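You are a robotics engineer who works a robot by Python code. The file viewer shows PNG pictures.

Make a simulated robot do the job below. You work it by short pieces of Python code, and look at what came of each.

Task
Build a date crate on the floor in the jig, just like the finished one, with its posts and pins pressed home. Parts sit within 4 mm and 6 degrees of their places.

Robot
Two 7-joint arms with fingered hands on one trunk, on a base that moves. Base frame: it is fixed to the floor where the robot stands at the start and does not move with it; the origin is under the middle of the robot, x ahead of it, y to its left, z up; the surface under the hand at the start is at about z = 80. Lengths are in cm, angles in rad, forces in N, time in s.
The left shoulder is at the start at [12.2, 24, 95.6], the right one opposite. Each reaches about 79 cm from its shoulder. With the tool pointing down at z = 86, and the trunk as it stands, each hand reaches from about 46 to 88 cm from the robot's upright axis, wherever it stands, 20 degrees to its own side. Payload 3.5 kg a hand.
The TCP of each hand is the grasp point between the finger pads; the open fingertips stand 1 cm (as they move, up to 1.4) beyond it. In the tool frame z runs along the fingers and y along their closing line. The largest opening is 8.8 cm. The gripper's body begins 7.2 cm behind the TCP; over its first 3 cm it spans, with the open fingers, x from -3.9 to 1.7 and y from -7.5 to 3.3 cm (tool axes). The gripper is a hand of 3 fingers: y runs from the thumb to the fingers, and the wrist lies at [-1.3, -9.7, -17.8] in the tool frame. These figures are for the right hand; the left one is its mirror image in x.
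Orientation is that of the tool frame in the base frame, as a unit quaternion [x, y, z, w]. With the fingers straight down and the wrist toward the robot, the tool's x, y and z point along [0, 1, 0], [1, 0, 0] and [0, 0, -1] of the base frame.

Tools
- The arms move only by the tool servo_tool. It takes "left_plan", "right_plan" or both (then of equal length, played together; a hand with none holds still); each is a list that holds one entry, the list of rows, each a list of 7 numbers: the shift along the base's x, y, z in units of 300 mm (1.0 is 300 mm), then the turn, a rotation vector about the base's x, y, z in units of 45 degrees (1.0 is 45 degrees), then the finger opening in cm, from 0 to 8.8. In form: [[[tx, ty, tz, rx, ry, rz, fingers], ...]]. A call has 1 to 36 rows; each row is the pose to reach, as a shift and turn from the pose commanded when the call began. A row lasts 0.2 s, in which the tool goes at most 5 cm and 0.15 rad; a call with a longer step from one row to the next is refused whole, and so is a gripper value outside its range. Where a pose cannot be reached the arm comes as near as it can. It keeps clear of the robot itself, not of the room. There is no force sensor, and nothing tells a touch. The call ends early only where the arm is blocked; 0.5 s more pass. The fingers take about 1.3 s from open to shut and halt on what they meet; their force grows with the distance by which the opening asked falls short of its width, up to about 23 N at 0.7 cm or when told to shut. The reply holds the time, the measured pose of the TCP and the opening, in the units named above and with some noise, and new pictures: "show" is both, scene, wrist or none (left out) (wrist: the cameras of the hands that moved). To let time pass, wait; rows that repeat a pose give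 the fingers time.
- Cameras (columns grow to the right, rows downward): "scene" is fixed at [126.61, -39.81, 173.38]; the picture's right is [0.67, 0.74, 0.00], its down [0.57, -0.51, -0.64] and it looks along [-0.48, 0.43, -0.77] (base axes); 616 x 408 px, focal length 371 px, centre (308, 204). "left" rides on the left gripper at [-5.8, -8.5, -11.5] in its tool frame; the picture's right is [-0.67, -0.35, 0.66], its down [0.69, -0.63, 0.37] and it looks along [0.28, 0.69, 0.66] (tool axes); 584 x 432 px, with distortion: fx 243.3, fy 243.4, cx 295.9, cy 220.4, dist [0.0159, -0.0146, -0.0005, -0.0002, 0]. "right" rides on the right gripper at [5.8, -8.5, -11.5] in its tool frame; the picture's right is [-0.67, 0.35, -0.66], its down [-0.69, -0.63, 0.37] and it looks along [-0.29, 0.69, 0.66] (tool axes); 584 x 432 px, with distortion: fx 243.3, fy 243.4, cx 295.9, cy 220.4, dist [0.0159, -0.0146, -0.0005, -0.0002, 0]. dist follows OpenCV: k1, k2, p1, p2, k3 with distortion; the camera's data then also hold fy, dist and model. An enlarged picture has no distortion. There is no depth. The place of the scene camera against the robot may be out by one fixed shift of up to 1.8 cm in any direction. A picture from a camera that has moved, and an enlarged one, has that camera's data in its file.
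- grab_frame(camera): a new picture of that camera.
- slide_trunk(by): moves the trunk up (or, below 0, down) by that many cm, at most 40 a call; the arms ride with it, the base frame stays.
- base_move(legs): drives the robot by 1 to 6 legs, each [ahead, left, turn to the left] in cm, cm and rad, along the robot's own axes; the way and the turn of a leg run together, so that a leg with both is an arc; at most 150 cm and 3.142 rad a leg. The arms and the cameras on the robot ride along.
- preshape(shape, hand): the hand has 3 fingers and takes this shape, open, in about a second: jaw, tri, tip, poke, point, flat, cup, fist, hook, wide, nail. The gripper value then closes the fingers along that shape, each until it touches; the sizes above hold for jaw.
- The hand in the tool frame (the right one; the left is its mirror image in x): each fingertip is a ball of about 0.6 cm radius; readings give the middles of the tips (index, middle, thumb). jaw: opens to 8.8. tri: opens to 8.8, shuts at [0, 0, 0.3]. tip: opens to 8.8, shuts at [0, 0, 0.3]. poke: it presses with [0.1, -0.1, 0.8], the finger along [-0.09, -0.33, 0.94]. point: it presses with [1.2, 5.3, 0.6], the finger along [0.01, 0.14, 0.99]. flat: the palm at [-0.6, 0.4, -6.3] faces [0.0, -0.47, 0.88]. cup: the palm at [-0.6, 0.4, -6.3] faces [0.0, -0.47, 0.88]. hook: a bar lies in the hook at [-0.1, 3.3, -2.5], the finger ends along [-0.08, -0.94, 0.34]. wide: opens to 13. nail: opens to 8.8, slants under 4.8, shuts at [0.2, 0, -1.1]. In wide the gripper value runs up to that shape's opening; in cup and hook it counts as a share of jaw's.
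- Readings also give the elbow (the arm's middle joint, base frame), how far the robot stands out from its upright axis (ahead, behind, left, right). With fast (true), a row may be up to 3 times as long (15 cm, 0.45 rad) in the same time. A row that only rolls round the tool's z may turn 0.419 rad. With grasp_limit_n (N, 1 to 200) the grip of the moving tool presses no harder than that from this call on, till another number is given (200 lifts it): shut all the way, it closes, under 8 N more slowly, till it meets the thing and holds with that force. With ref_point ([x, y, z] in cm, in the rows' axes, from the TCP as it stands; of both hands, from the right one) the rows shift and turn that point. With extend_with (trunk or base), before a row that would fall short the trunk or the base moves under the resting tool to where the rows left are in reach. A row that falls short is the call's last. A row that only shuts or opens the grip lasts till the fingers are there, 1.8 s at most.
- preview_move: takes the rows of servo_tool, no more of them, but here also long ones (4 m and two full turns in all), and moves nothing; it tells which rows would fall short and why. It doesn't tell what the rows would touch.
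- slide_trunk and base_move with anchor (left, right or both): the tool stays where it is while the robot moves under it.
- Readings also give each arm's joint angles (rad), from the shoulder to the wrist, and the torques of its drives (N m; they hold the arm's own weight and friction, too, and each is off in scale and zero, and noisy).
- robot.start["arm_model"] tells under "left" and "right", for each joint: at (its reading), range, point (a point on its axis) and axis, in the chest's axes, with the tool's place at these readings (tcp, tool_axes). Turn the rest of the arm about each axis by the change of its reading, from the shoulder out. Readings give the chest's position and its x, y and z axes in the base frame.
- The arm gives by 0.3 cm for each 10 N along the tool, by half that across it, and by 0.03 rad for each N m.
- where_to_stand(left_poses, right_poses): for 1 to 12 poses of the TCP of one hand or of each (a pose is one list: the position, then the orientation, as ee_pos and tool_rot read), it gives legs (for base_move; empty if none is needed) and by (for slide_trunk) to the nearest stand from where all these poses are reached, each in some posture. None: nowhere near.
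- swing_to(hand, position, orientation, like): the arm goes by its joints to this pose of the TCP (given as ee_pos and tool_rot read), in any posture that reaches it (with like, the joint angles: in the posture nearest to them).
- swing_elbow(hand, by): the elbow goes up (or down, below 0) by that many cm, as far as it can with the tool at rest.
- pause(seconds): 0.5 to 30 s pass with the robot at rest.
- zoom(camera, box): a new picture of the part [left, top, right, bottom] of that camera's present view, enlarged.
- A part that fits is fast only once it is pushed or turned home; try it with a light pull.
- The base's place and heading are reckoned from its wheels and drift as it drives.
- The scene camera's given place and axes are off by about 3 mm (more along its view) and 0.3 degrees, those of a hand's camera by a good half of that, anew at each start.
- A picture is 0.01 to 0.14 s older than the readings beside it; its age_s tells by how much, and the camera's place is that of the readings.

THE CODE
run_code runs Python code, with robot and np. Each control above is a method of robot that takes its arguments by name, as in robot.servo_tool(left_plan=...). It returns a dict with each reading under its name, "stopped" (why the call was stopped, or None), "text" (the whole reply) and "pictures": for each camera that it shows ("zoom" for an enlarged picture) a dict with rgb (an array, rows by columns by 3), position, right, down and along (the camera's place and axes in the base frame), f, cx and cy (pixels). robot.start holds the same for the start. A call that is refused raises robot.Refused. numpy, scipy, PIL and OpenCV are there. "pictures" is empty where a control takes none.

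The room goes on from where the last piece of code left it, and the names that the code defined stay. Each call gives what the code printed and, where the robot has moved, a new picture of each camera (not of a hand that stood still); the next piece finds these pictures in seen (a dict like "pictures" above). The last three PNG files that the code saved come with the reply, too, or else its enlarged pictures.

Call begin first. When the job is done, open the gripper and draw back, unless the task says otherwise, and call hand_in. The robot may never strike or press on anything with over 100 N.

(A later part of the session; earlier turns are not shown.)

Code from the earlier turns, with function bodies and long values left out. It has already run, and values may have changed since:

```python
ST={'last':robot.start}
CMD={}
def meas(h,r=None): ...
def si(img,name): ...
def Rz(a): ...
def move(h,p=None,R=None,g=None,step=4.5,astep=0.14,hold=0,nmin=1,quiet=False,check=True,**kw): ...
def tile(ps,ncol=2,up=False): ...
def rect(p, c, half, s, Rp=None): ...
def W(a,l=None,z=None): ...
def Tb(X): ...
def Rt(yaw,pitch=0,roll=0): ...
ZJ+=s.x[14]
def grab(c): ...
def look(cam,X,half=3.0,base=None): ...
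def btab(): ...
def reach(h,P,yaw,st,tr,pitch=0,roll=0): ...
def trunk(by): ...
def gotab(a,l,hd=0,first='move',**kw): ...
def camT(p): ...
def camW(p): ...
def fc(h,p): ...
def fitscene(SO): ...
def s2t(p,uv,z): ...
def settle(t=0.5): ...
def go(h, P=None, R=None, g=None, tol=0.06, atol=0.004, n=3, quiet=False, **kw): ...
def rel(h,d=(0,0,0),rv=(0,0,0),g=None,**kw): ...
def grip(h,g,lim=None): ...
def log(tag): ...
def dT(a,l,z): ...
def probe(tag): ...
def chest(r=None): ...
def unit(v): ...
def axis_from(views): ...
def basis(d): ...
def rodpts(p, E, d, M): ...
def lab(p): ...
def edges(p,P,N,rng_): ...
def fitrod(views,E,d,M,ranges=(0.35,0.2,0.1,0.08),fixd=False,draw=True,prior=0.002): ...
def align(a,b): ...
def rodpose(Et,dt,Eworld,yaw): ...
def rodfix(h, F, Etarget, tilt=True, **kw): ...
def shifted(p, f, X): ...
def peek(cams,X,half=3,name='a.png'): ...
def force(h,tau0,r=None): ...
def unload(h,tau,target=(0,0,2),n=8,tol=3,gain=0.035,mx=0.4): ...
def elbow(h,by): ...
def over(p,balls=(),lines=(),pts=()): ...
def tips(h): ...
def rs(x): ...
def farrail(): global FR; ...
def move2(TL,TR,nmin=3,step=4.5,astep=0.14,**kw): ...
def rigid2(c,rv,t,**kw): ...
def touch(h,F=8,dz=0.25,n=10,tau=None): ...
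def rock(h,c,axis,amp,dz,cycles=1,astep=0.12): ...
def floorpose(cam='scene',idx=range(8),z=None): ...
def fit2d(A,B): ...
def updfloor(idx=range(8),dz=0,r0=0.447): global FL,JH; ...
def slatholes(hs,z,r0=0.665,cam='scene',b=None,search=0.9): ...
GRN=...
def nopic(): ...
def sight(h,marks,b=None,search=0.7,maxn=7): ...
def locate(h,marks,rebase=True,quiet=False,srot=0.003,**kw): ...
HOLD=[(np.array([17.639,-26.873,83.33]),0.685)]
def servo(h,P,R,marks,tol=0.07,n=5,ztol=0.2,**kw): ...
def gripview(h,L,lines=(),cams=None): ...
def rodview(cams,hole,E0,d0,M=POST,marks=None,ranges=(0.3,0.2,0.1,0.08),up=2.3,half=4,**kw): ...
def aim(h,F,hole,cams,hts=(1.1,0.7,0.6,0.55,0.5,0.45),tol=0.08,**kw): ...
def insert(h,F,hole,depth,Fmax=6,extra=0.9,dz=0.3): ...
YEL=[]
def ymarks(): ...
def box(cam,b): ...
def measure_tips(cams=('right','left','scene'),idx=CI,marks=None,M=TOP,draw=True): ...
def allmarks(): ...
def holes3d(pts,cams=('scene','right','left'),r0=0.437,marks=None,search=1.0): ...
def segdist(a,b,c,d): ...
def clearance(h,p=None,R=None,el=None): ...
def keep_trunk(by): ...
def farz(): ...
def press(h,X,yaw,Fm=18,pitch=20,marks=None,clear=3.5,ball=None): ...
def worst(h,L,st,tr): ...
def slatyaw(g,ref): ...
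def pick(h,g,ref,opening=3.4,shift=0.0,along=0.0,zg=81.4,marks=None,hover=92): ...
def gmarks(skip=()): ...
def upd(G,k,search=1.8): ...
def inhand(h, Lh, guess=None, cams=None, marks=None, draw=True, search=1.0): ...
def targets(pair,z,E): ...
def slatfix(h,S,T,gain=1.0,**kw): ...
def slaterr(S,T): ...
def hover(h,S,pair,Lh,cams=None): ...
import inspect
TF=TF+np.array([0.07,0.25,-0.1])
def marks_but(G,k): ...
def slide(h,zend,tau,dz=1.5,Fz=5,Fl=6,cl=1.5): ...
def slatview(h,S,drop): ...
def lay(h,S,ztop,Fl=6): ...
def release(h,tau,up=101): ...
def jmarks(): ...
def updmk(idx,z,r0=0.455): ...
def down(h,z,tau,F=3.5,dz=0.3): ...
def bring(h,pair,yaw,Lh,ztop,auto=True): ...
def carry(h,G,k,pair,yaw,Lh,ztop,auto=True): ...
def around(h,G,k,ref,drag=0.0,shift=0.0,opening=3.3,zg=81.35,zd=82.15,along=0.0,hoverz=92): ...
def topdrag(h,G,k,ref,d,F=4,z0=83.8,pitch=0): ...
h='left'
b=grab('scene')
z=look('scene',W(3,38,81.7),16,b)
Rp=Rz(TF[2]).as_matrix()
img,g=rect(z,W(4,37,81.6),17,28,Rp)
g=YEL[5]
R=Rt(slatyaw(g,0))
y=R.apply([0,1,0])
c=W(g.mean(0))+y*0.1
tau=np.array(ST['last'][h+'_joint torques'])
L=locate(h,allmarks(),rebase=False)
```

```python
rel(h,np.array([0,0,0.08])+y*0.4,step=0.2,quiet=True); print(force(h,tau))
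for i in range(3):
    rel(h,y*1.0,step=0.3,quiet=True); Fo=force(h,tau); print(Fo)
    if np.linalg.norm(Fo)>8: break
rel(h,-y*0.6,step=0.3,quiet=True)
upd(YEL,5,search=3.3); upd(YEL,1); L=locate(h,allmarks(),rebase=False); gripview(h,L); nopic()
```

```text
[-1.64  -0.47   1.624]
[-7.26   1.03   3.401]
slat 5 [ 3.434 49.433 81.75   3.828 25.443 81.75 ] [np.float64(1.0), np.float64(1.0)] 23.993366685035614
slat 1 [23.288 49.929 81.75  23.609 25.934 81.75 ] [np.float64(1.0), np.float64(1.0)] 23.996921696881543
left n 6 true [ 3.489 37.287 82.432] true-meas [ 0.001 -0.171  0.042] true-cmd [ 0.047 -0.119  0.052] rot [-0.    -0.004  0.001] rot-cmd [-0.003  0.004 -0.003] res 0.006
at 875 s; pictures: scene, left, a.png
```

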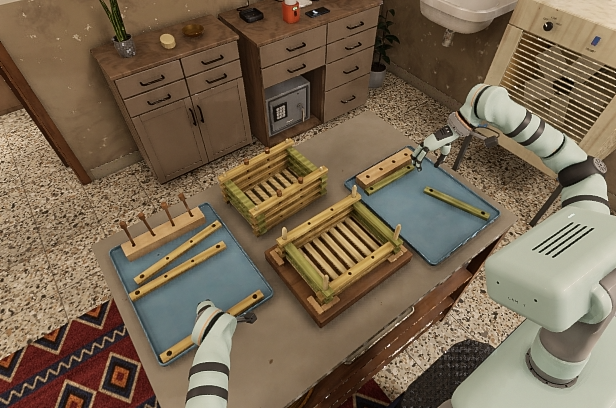

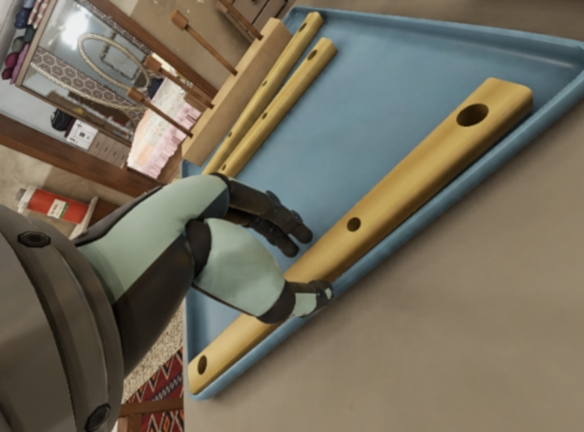

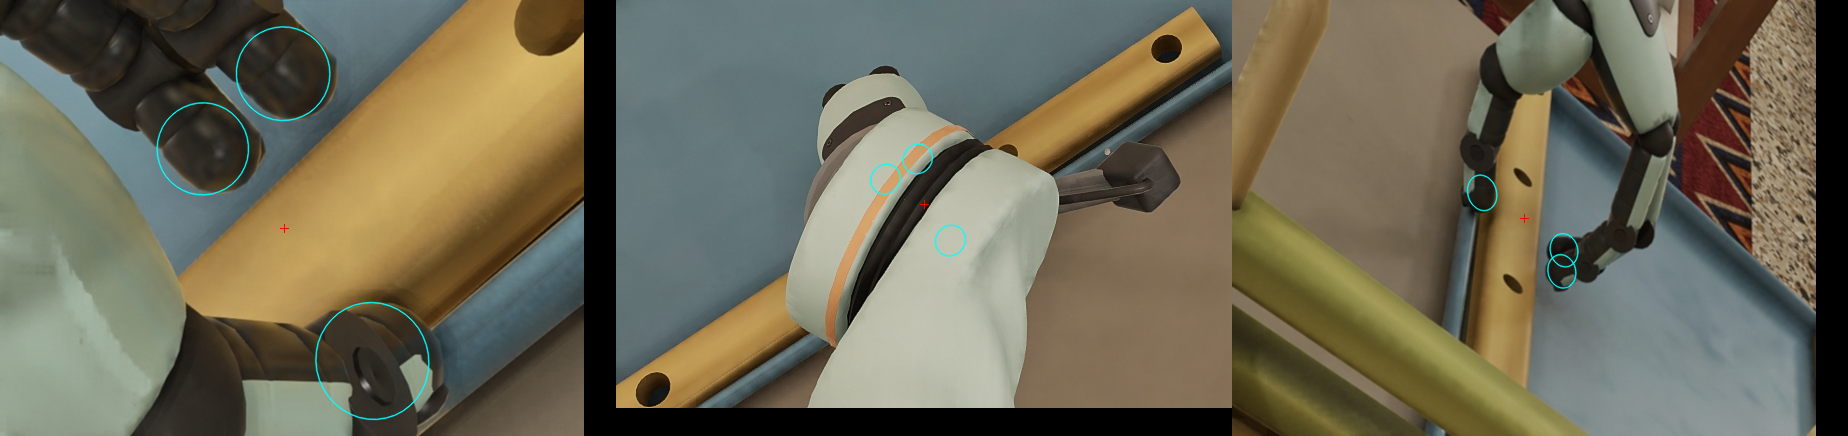

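```python
upd(YEL,0,search=2)
rel(h,(0,0,1.2),step=0.4,quiet=True); print(force(h,tau),ST['last'][h+'_fingertips'])
g=YEL[5]; c=W(g.mean(0))+y*0.85
L=servo(h,[c[0],c[1],83.7],R,allmarks(),tol=0.12,ztol=0.4,n=3,quiet=True)
move(h,[c[0],c[1],83.3],R,step=0.3,quiet=True); tau=np.array(ST['last'][h+'_joint torques'])
ok=down(h,82.5,tau,F=2.0,dz=0.16); L=locate(h,allmarks(),rebase=False); print(force(h,tau))
gripview(h,L); nopic()
```

```text
slat 0 [27.253 47.183 81.75  31.084 23.491 81.75 ] [np.float64(1.0), np.float64(1.0)] 23.99937493200504
[-1.661  0.425  0.265] [[-0.75, 2.15, 0.42], [0.75, 2.15, 0.36], [0.02, -2.33, 0.35]]
  touch at 82.5 [-1.027 -0.182  2.719]
left n 7 true [ 4.315 37.535 82.494] true-meas [-0.171 -0.168  0.014] true-cmd [-0.167  0.08  -0.006] rot [-0.    -0.004  0.001] rot-cmd [-0.002  0.006 -0.003] res 0.007
[-1.027 -0.182  2.719]
at 881 s; pictures: scene, left, a.png
```

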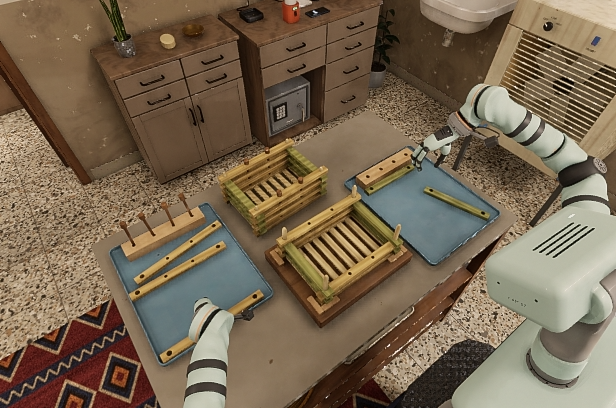

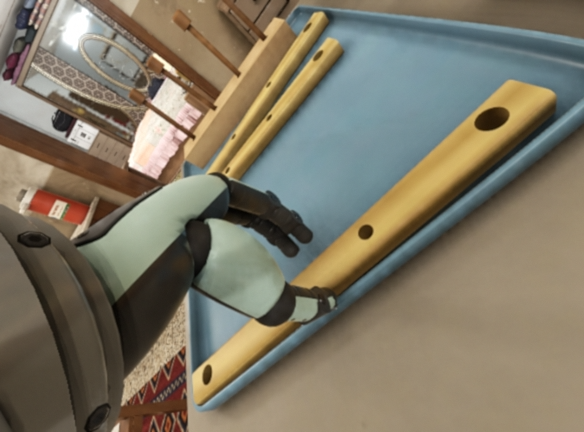

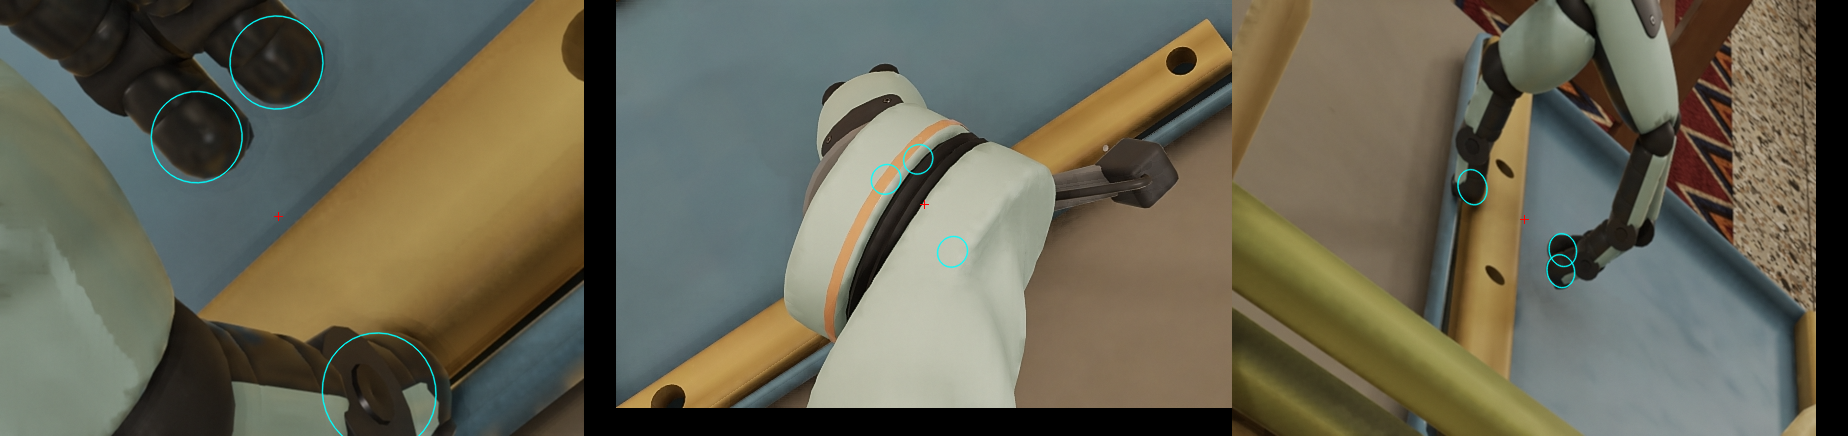

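```python
rel(h,np.array([0,0,0.14])+y*0.2,step=0.15,quiet=True); print(force(h,tau))
for i in range(3):
    rel(h,y*0.4,step=0.2,quiet=True); Fo=force(h,tau); print(Fo,ST['last'][h+'_fingertips'][2]); upd(YEL,5); upd(YEL,1)
    if np.linalg.norm(Fo)>5: break
L=locate(h,allmarks(),rebase=False); gripview(h,L); nopic()
```

```text
[-3.931  0.753  2.874]
[-2.645  0.868  1.334] [0.02, -2.33, 0.19]
slat 5 [ 4.306 49.526 81.75   4.401 25.531 81.75 ] [np.float64(1.0), np.float64(1.0)] 23.995185263203904
slat 1 [23.29  49.928 81.75  23.608 25.934 81.75 ] [np.float64(1.0), np.float64(1.0)] 23.995778620205307
[-1.796  0.667  0.434] [-0.04, -2.38, 0.32]
slat 5 [ 4.605 49.528 81.75   4.683 25.534 81.75 ] [np.float64(1.0), np.float64(1.0)] 23.993254855967727
slat 1 [23.29  49.928 81.75  23.608 25.934 81.75 ] [np.float64(1.0), np.float64(1.0)] 23.995853387948216
[-3.011  0.974  1.068] [-0.04, -2.38, 0.32]
slat 5 [ 5.039 49.54  81.75   5.036 25.547 81.75 ] [np.float64(1.0), np.float64(1.0)] 23.992799563454618
slat 1 [23.29  49.928 81.75  23.608 25.934 81.75 ] [np.float64(1.0), np.float64(1.0)] 23.995899698082713
left n 7 true [ 5.762 37.75  82.628] true-meas [-0.045 -0.145  0.048] true-cmd [-0.119  0.269 -0.012] rot [ 0.001 -0.003  0.001] rot-cmd [-0.002  0.005 -0.003] res 0.005
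at 884 s; pictures: scene, left, a.png
```

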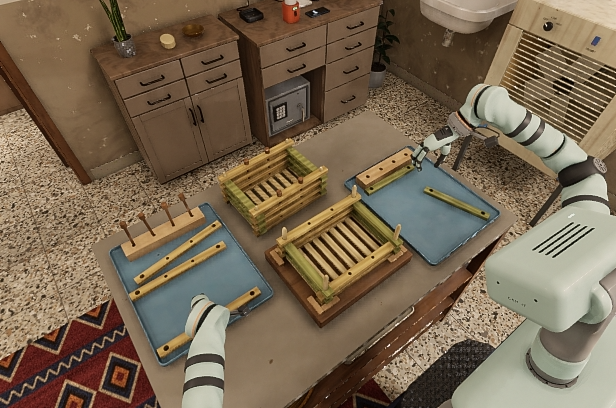

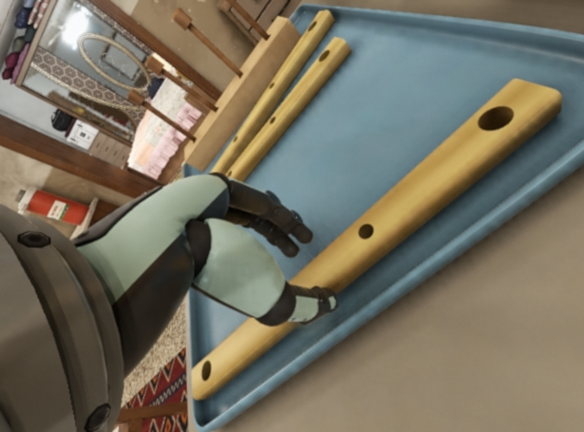

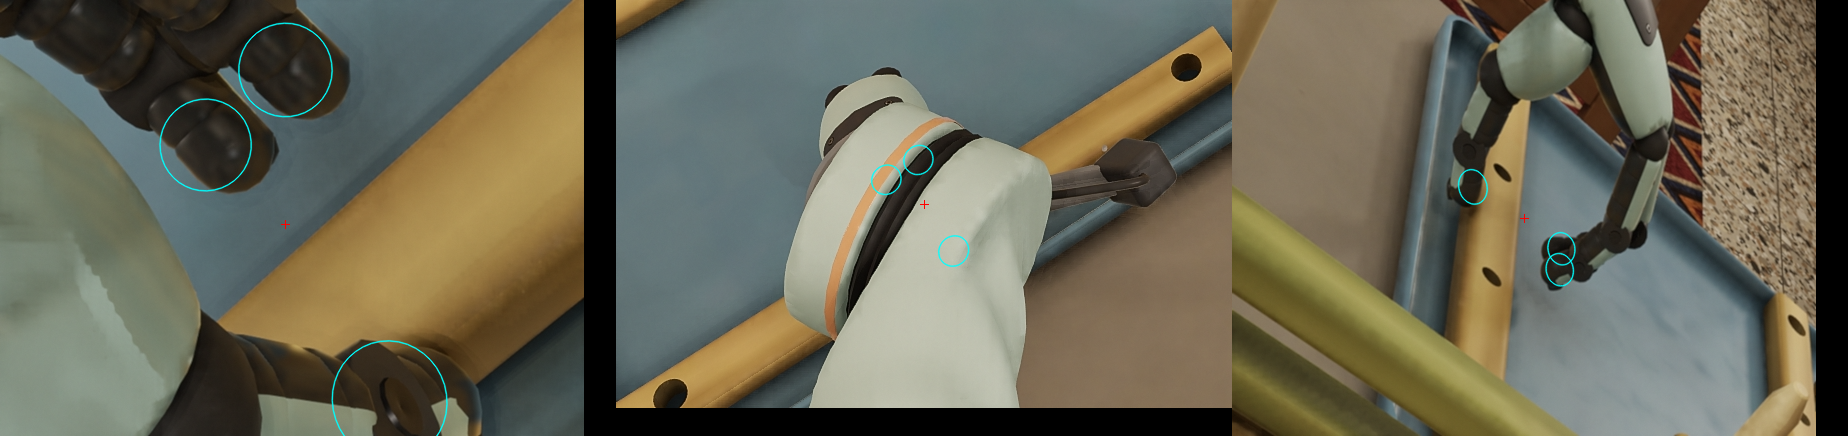

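```python
rel(h,np.array([0,0,-0.2])+y*1.5,step=0.3,quiet=True); print(force(h,tau)); rel(h,-y*0.7,step=0.3,quiet=True); upd(YEL,5,search=2.5); upd(YEL,1)
rel(h,(0,0,2.5),step=1,quiet=True)
L,tau,off=around(h,YEL,5,0,zg=81.45)
if off is not None and abs(off[1])<0.3:
    S,ok,tau=carry(h,YEL,5,(0,3),0,24.0,ZJ+6.4)
else: gripview(h,L); nopic()
```

```text
[-1.65   1.025 -0.013]
slat 5 [ 6.538 49.597 81.75   6.693 25.602 81.75 ] [np.float64(1.0), np.float64(1.0)] 23.99477666977024
slat 1 [23.29  49.928 81.75  23.608 25.935 81.75 ] [np.float64(1.0), np.float64(1.0)] 23.995544543388736
at drag height 82.15 [ 0.064 -0.066 -0.078] [[-0.75, 2.15, 0.42], [0.75, 2.15, 0.36], [0.0, -2.36, 0.28]]
  touch at 81.45 [-3.428  0.791  3.944]
slat 5 [ 6.539 49.595 81.75   6.695 25.603 81.75 ] [np.float64(1.0), np.float64(1.0)] 23.99277065877801
yaw 0.4 off(tool) [-0.018 -0.082 -0.205] F [-0.207  0.234  0.767] elbow [-29.725  51.22  102.04 ] [[-0.75, 2.15, 0.42], [0.75, 2.15, 0.36], [-0.03, -2.43, 0.34]]
left grip 1.48 [[-0.84, 1.48, 0.39], [0.72, 1.48, 0.47], [0.07, -1.91, 0.33]]
width 1.74
{'fore': np.float64(18.5), 'hand': np.float64(12.0), 'cam': np.float64(15.3)} [2.023, 0.757, -1.244, 2.004, 1.932, -2.018, 2.363] [-17.26   31.914 117.66 ]
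obs [(0, 'left'), (1, 'left'), (1, 'right')] res 2.1 tool [ 11.935   0.044  -0.198 -12.058  -0.479  -0.395] table [ -8.459  11.863 100.985] [ -8.535 -12.137 101.085]
obs [(0, 'left'), (1, 'left'), (1, 'right')] res 1.0 tool [ 11.939  -0.423  -0.165 -12.061  -0.296  -0.045] table [-8.795 11.905 99.384] [ -7.885 -12.076  99.086]
  err [-0.26   0.052  0.129  0.278  0.068 -0.169]
obs [(0, 'left'), (1, 'left'), (1, 'right')] res 0.8 tool [ 12.023  -0.164  -0.248 -11.977  -0.108  -0.147] table [-8.507 11.82  98.542] [ -8.123 -12.176  98.572]
  err [ 0.028 -0.032 -0.014  0.04  -0.032  0.017]
   97.86 [-8.009 -0.008 97.74 ] [ 0.742 -1.227  0.229] 1.65 9.9
   97.36 [-8.166 -0.077 97.22 ] [-0.295 -0.173  0.897] 1.65 9.7
   96.86 [-8.018 -0.028 96.91 ] [-0.299 -0.212  0.787] 1.6 9.4
   96.36 [-8.122  0.046 96.35 ] [ 1.273 -1.414 -0.174] 1.59 9.0
   95.86 [-7.942  0.046 95.77 ] [ 1.229 -0.949  0.012] 1.59 8.6
   95.36 [-7.974  0.084 95.28 ] [ 1.391 -2.802 -0.046] 1.59 8.3
   93.86 [-8.035  0.101 93.94 ] [ 0.667 -0.607  0.473] 1.6 7.6
   92.36 [-7.972  0.054 92.31 ] [ 1.16  -0.742  0.137] 1.6 6.9
   91.79 [-7.92   0.007 91.8  ] [ 2.294 -1.4   -0.833] 1.6 6.8
ok True slat top 91.98508459170831
at 912 s; pictures: scene, left, a.png
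```

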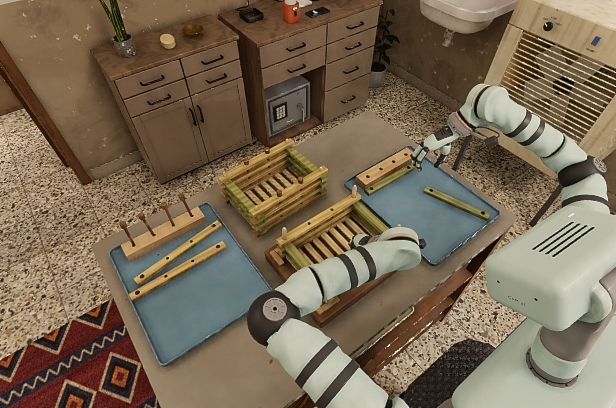

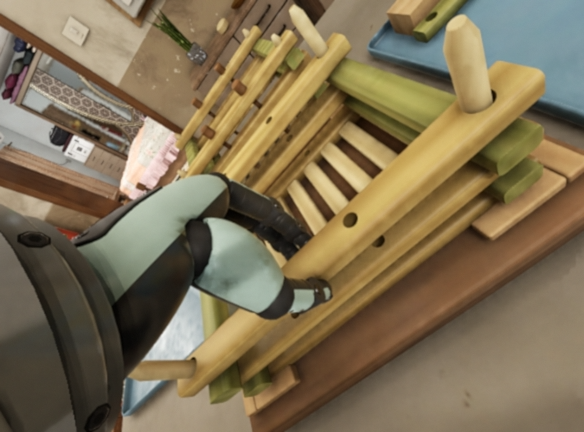

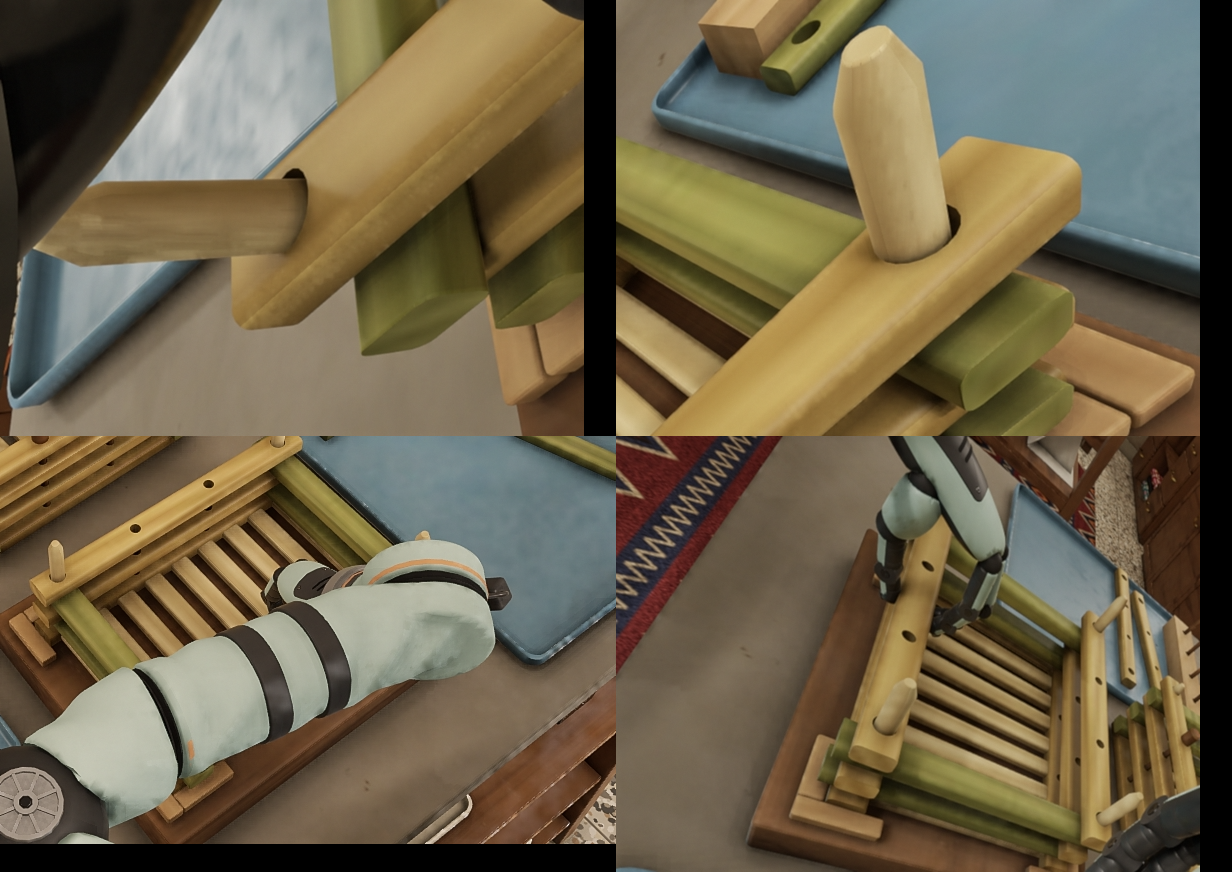

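```python
release(h,tau,103)
move('left',W(-2,30,104),Rt(-55),step=3.5,quiet=True)
updmk((1,2,5,6),ZJ+6.4); updfloor([1,2,5,6],6.4,0.462); upd(GRN,5); upd(GRN,0)
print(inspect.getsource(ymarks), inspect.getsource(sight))
def allmarks(): return jmarks()+gmarks()+ymarks()+HOLD
h='right'
move(h,W(-3,-36,95),Rt(80),step=3.5,quiet=True)
move(h,W(-6,-42,87),Rt(100),step=3,quiet=True); print(ST['last'][h+'_joint angles'])
L,tau,off=around(h,GRN,5,90,zg=81.3); print(ST['last'][h+'_joint angles'])
gripview(h,L); nopic()
```

```text
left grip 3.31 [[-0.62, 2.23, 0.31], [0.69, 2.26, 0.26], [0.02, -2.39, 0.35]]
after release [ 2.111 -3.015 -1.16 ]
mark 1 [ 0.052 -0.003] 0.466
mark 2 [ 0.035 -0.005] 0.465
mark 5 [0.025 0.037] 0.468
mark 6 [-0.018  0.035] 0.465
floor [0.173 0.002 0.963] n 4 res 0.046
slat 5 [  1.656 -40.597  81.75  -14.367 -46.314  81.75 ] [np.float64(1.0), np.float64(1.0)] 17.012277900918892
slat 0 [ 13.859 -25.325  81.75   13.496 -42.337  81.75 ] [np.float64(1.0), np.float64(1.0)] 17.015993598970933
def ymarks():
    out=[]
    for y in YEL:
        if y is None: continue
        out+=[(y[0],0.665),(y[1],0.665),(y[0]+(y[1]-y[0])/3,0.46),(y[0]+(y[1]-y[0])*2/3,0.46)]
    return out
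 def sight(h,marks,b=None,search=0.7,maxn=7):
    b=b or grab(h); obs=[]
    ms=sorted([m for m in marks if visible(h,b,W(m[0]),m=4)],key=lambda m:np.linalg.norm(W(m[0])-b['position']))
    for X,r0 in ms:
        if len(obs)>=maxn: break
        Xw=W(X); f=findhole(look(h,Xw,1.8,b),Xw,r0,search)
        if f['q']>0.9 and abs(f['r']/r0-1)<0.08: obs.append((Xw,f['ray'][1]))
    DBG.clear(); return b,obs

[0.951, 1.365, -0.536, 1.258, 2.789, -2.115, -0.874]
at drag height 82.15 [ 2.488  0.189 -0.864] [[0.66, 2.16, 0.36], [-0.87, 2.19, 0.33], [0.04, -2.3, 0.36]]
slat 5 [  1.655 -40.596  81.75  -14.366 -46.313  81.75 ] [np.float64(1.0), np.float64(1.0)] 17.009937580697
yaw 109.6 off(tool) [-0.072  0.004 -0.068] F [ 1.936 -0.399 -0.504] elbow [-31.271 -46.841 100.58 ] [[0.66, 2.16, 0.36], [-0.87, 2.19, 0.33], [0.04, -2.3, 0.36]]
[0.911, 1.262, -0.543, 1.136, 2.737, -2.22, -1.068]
at 930 s; pictures: scene, right, left, a.png
```

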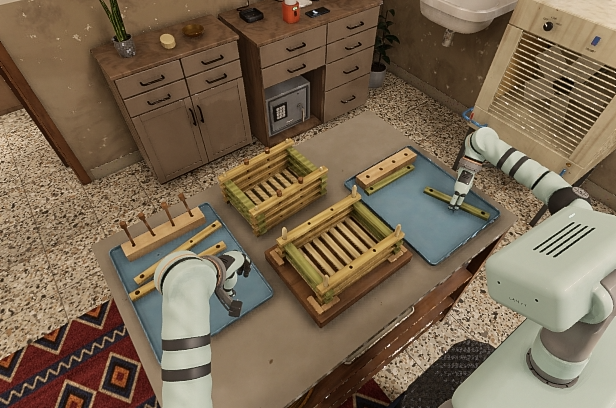

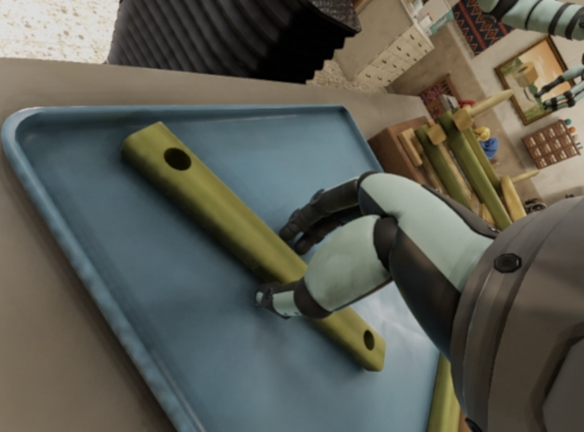

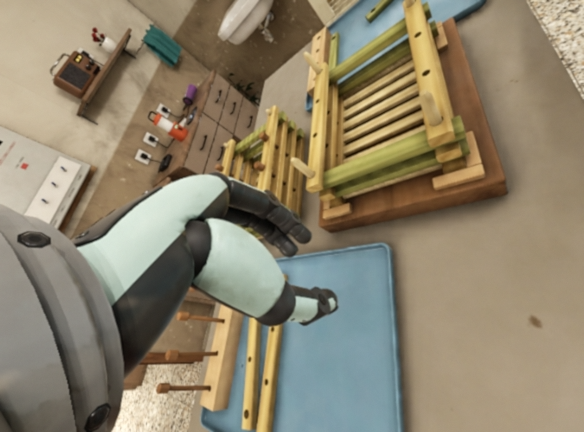

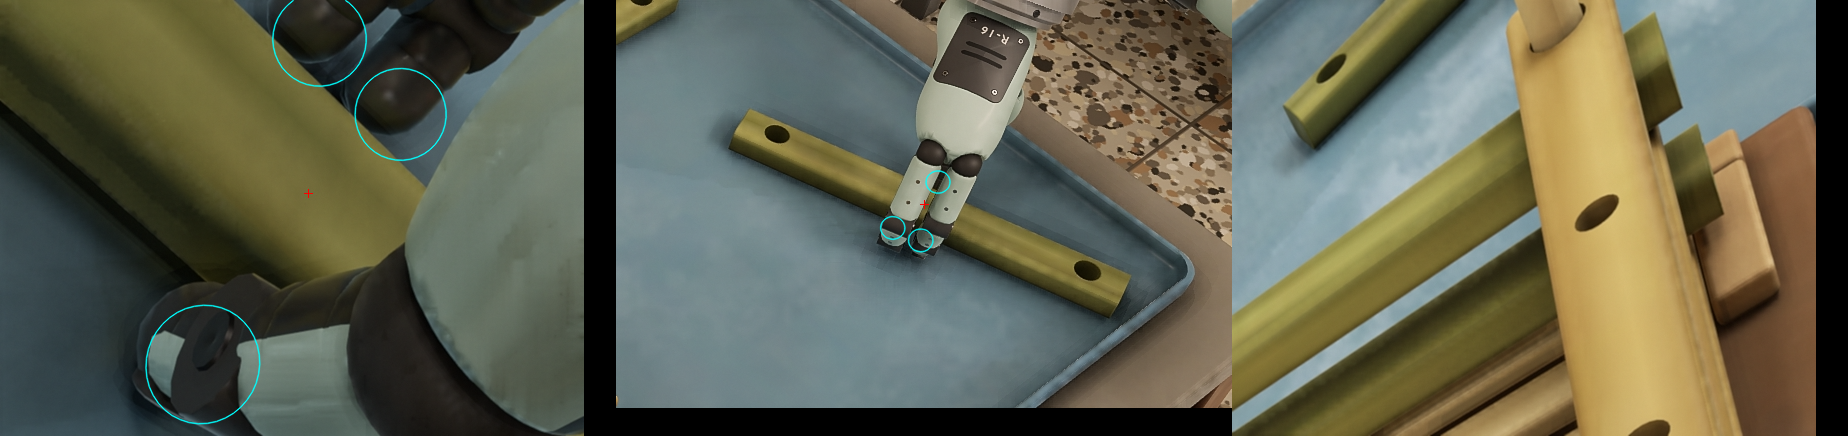

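```python
grip(h,0,10); GRN[5]=None
rel(h,(0,0,3),step=0.7,quiet=True)
move(h,W(-1,-33,88),Rt(85),step=2.5,astep=0.1,quiet=True); move(h,W(0,-27,94),Rt(85),step=2.5,quiet=True)
S,ok,tau=bring(h,(0,4),90,17.0,ZJ+8.0)
```

```text
right grip 2.25 [[0.71, 1.69, 0.32], [-0.74, 1.7, 0.27], [0.06, -1.53, 0.1]]
width 1.95
{'fore': np.float64(10.3), 'hand': np.float64(10.7), 'cam': np.float64(15.1)} [1.833, 0.346, -0.883, 1.038, 2.178, -1.637, -0.023] [-15.25 -17.19 109.66]
locate: too few 1
obs [(0, 'right'), (0, 'left'), (1, 'right'), (1, 'scene'), (1, 'left')] res 4.5 tool [ 8.701  0.054 -0.26  -8.298  0.192 -0.313] table [ -8.902  12.444 101.568] [  8.095  12.697 101.723]
obs [(0, 'right'), (0, 'left'), (1, 'right'), (1, 'scene'), (1, 'left')] res 0.7 tool [ 8.555  0.133 -0.414 -8.444  0.287 -0.454] table [-8.449 11.637 99.192] [ 8.548 11.924 99.125]
  err [ 0.078 -0.22  -0.063  0.078 -0.219 -0.13 ]
obs [(0, 'right'), (0, 'scene'), (0, 'left'), (1, 'right'), (1, 'scene'), (1, 'left')] res 0.7 tool [ 8.531  0.08  -0.465 -8.468  0.233 -0.496] table [-8.438 11.743 98.576] [ 8.56  12.03  98.495]
  err [ 0.09  -0.115  0.021  0.089 -0.113 -0.06 ]
   97.56 [ 0.138 12.136 97.69 ] [ 0.765  1.663 -0.44 ] 1.99 7.5
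   97.06 [ 0.271 11.903 97.08 ] [ 0.487  1.156 -0.499] 1.99 7.0
   96.56 [ 0.238 11.961 96.64 ] [ 0.496  0.638 -0.396] 1.99 6.6
   96.06 [ 0.264 12.033 96.2  ] [ 0.939  1.363 -0.392] 1.99 6.3
   95.56 [ 0.111 12.085 95.58 ] [ 0.252 -0.17  -0.574] 1.99 5.9
   95.06 [ 0.146 12.006 95.13 ] [-0.807 -0.783  0.19 ] 2.19 5.6
   93.56 [ 0.132 12.076 93.74 ] [ 0.492  0.345 -0.693] 2.21 4.7
   93.11 [ 0.284 12.044 93.14 ] [-1.053 -0.64   0.474] 2.13 4.2
ok True slat top 93.58508459170831
at 948 s; pictures: scene, right, a.png
```

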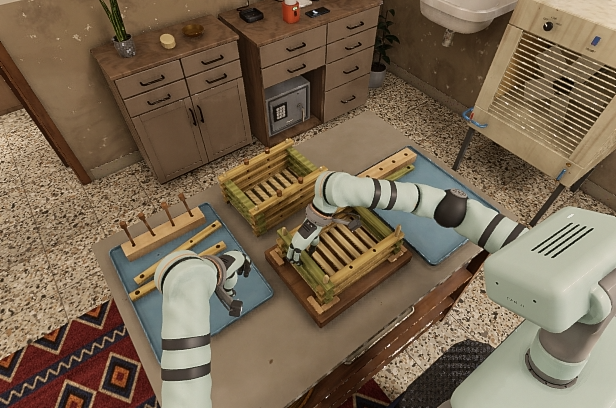

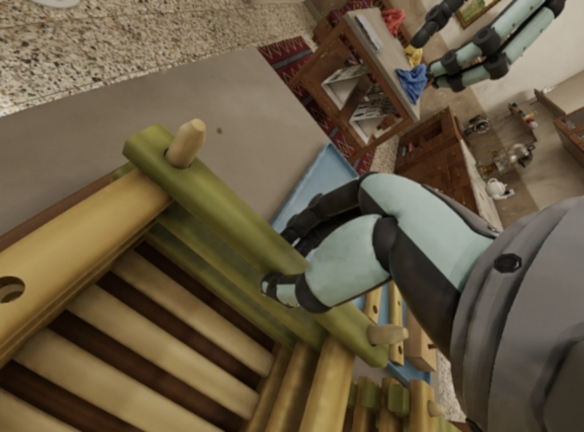

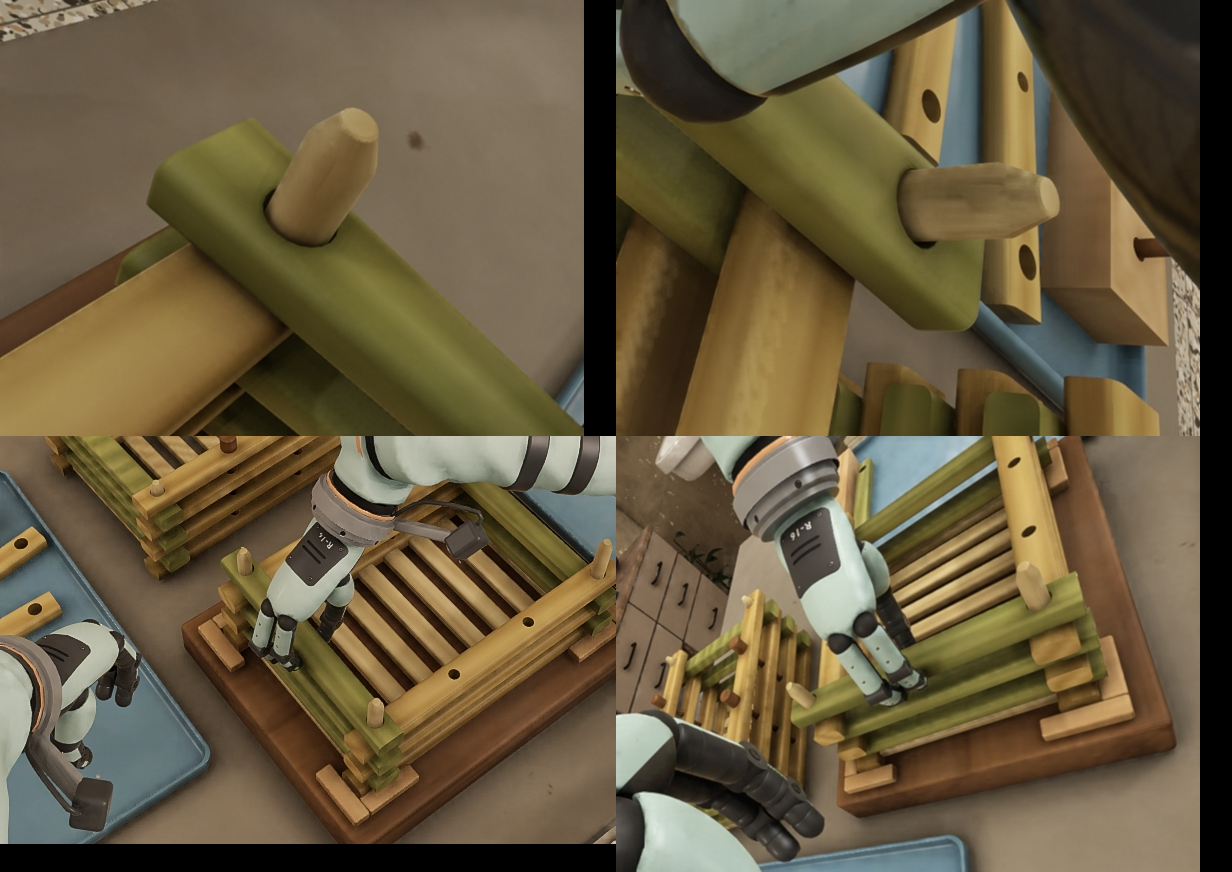

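```python
release(h,tau,102)
R=Rt(80)
move(h,W(10,-26,101),R,step=3.5,quiet=True)
r=robot.preshape(shape='poke',hand=h); ST['last']=r; CMD[h]['g']=4.0; print(r[h+'_fingertips'])
ball=np.array([0.14,0.02,0.3]); T=W(GRN[0][0])-R.apply(ball)+[0,0,0.6]
move(h,T+[0,0,4],R,step=3,quiet=True); locate(h,allmarks())
move(h,T+[0,0,1.6],R,step=0.7,quiet=True)
L=servo(h,T+[0,0,1.0],R,allmarks(),tol=0.1,ztol=0.35,n=4)
gripview(h,L); print(ST['last'][h+'_fingertips']); nopic()
```

```text
right grip 3.19 [[0.68, 2.32, 0.23], [-0.68, 2.33, 0.34], [0.0, -2.35, 0.32]]
after release [ 0.082 -0.103  0.374]
[[0.2, 0.22, 0.29], [-0.7, -0.23, -3.73], [1.1, 0.24, -3.09]]
Traceback (most recent call last):
  File "code145", line 7, in <module>
    move(h,T+[0,0,4],R,step=3,quiet=True); locate(h,allmarks())
    ~~~~^^^^^^^^^^^^^^^^^^^^^^^^^^^^^^^^^
  File "code13", line 13, in move
    if not t.startswith('every row'): raise Short(t)
                                      ^^^^^^^^^^^^^^
Short: right hand would fall short: row 4, 5 (row 4: the arm is stretched; short by 3.0 cm and 0.0 rad; the last pose is in reach with the trunk moved by -5.0 cm; with extend_with the robot looks for a place from which the rows are in reach)
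right fingertips at the last pose, as now bent (base frame): [[76.7, 29.0, 86.5], [76.0, 29.7, 90.5], [77.6, 28.8, 89.9]]
at 956 s; pictures: scene, right
```

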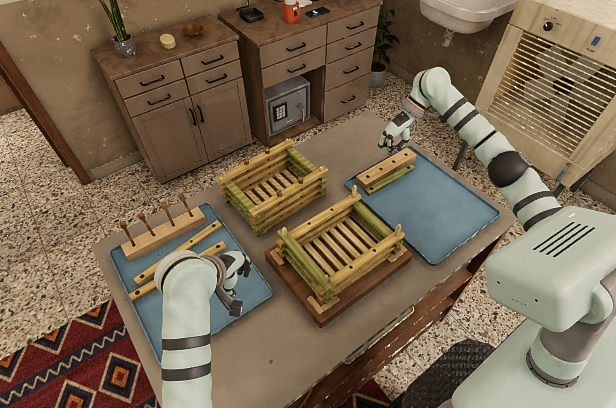

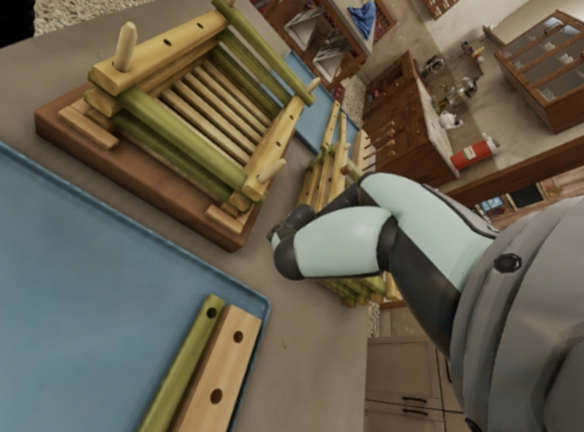

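```python
R=Rt(45,18); T=W(GRN[0][0])-R.apply(ball)+[0,0,0.6]
q,e,m,sv_,el=reach(h,Tb(T),45,tuple(btab()),9,pitch=18); print(q,e,m,el)
move(h,T+[0,0,10],R,step=3,quiet=True)
move(h,T+[0,0,4],R,step=2,quiet=True); locate(h,allmarks())
move(h,T+[0,0,1.8],R,step=0.7,quiet=True)
L=servo(h,T+[0,0,1.2],R,allmarks(),tol=0.1,ztol=0.35,n=4)
gripview(h,L); print(ST['last'][h+'_fingertips']); nopic()
```

```text
[ 1.071  0.629 -0.078  0.865  1.678 -1.3   -0.587] 1.4356335790540072e-05 0.830535053158855 [-24.128 -34.002  94.17 ]
right n 2 true [ 14.119 -25.554  86.531] true-meas [ 0.018 -0.379 -0.119] true-cmd [ 0.24  -0.052 -0.099] rot [-0.002 -0.    -0.002] rot-cmd [ 0.    -0.003  0.008] res 0.01
right n 2 true [ 13.849 -25.488  84.617] true-meas [ 0.115 -0.262 -0.073] true-cmd [-0.031  0.015  0.188] rot [-0.002 -0.    -0.001] rot-cmd [ 0.002 -0.     0.   ] res 0.009
locate: too few 1
Traceback (most recent call last):
  File "code146", line 7, in <module>
    L=servo(h,T+[0,0,1.2],R,allmarks(),tol=0.1,ztol=0.35,n=4)
  File "code80", line 4, in servo
    L=locate(h,marks,**kw); e=np.array(P)-L['p']
                                          ~^^^^^
TypeError: 'NoneType' object is not subscriptable
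at 961 s; pictures: scene, right, 4912_zoom.png, 4913_zoom.png, 4914_zoom.png
```

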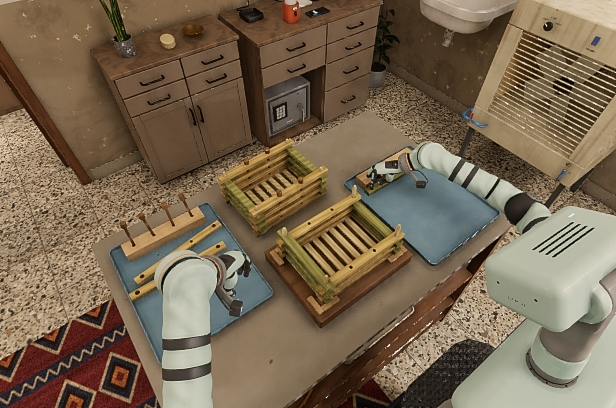

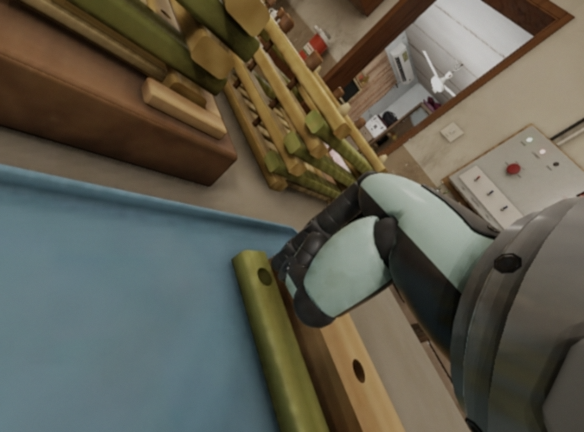

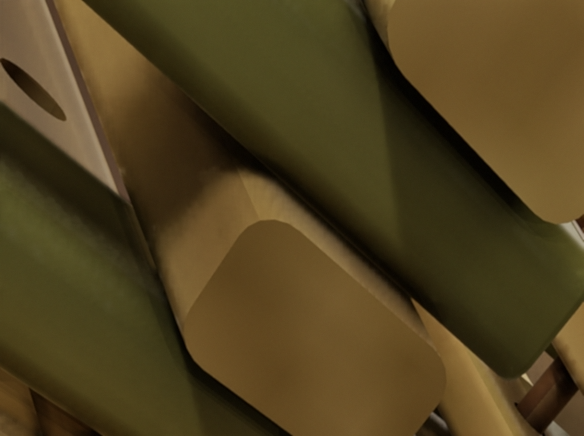

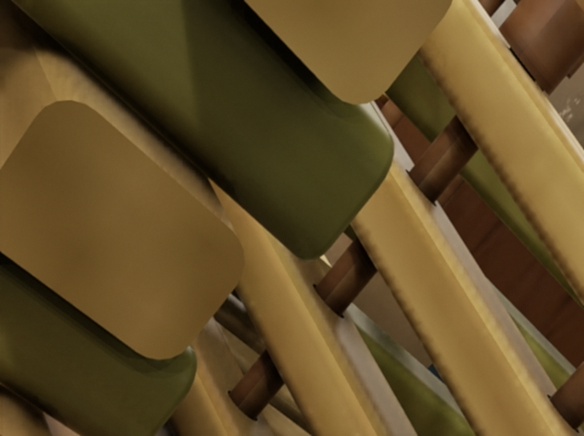

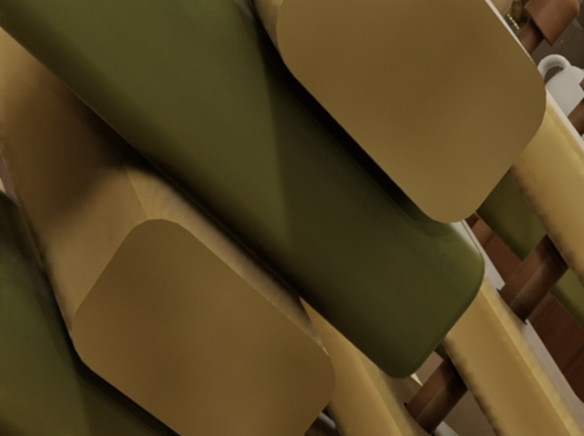

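```python
print(Tb(CMD[h]['p'])-Tb(T))
rel(h,(0,0,-0.3),step=0.15,quiet=True); tau=np.array(ST['last'][h+'_joint torques'])
ok=down(h,T[2]-0.6,tau,F=2.0,dz=0.2); print(ok,CMD[h]['p'][2]-T[2],force(h,tau),ST['last'][h+'_fingertips'])
peek(('right','scene'),W(GRN[0][0]),3.5); nopic()
```

```text
[-0.005  0.002  1.318]
True -0.5817667013302099 [ 1.948  0.462 -1.1  ] [[0.22, 0.03, 0.29], [-0.68, -0.29, -3.94], [0.58, -0.27, -3.52]]
at 967 s; pictures: scene, right, a.png
```

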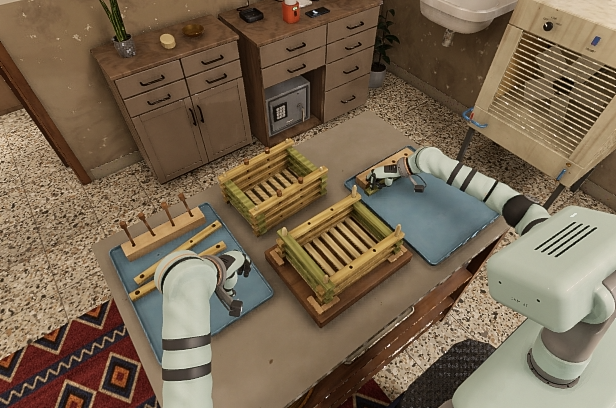

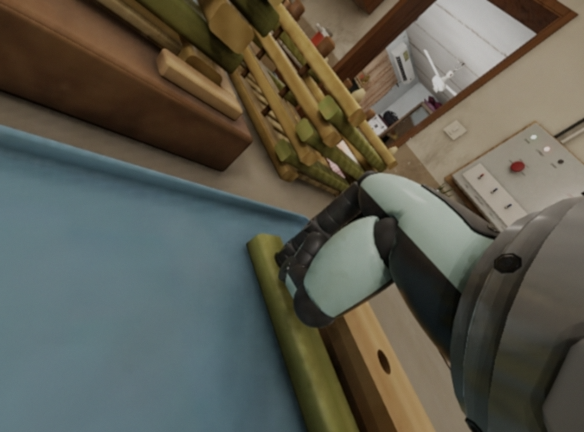

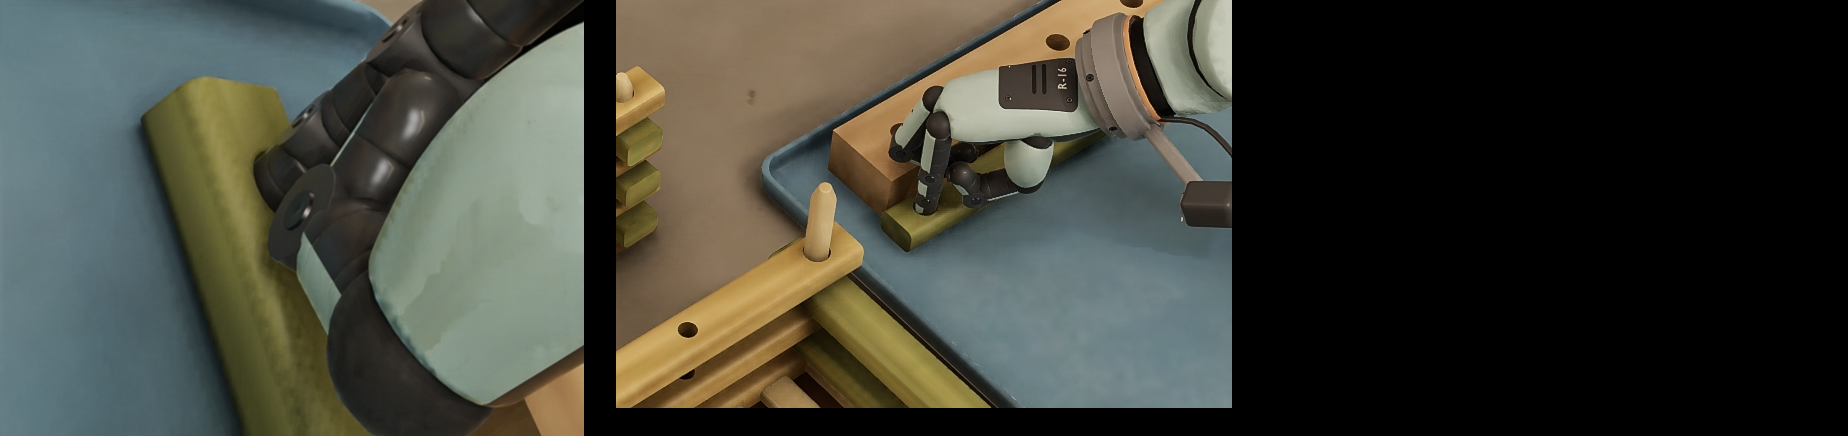

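```python
for d in (1.5,3.5,3.5,3.5):
    rel(h,dT(-d,-d*0.08,0),step=0.5,quiet=True); Fo=force(h,tau); print(Fo)
    if np.linalg.norm(Fo)>6: break
im=peek(('right','scene'),meas(h)[0],9)
rel(h,(0,0,1.5),step=0.4,quiet=True); rel(h,(0,0,9),step=3,quiet=True)
im+=peek(('scene',),W(6,-33,81.7),12); si(tile(im,3),'a.png'); nopic()
```

```text
[ 3.216  1.292 -1.404]
[ 2.612  2.287 -0.556]
[ 6.959  4.658 -1.745]
at 974 s; pictures: scene, right, a.png
```

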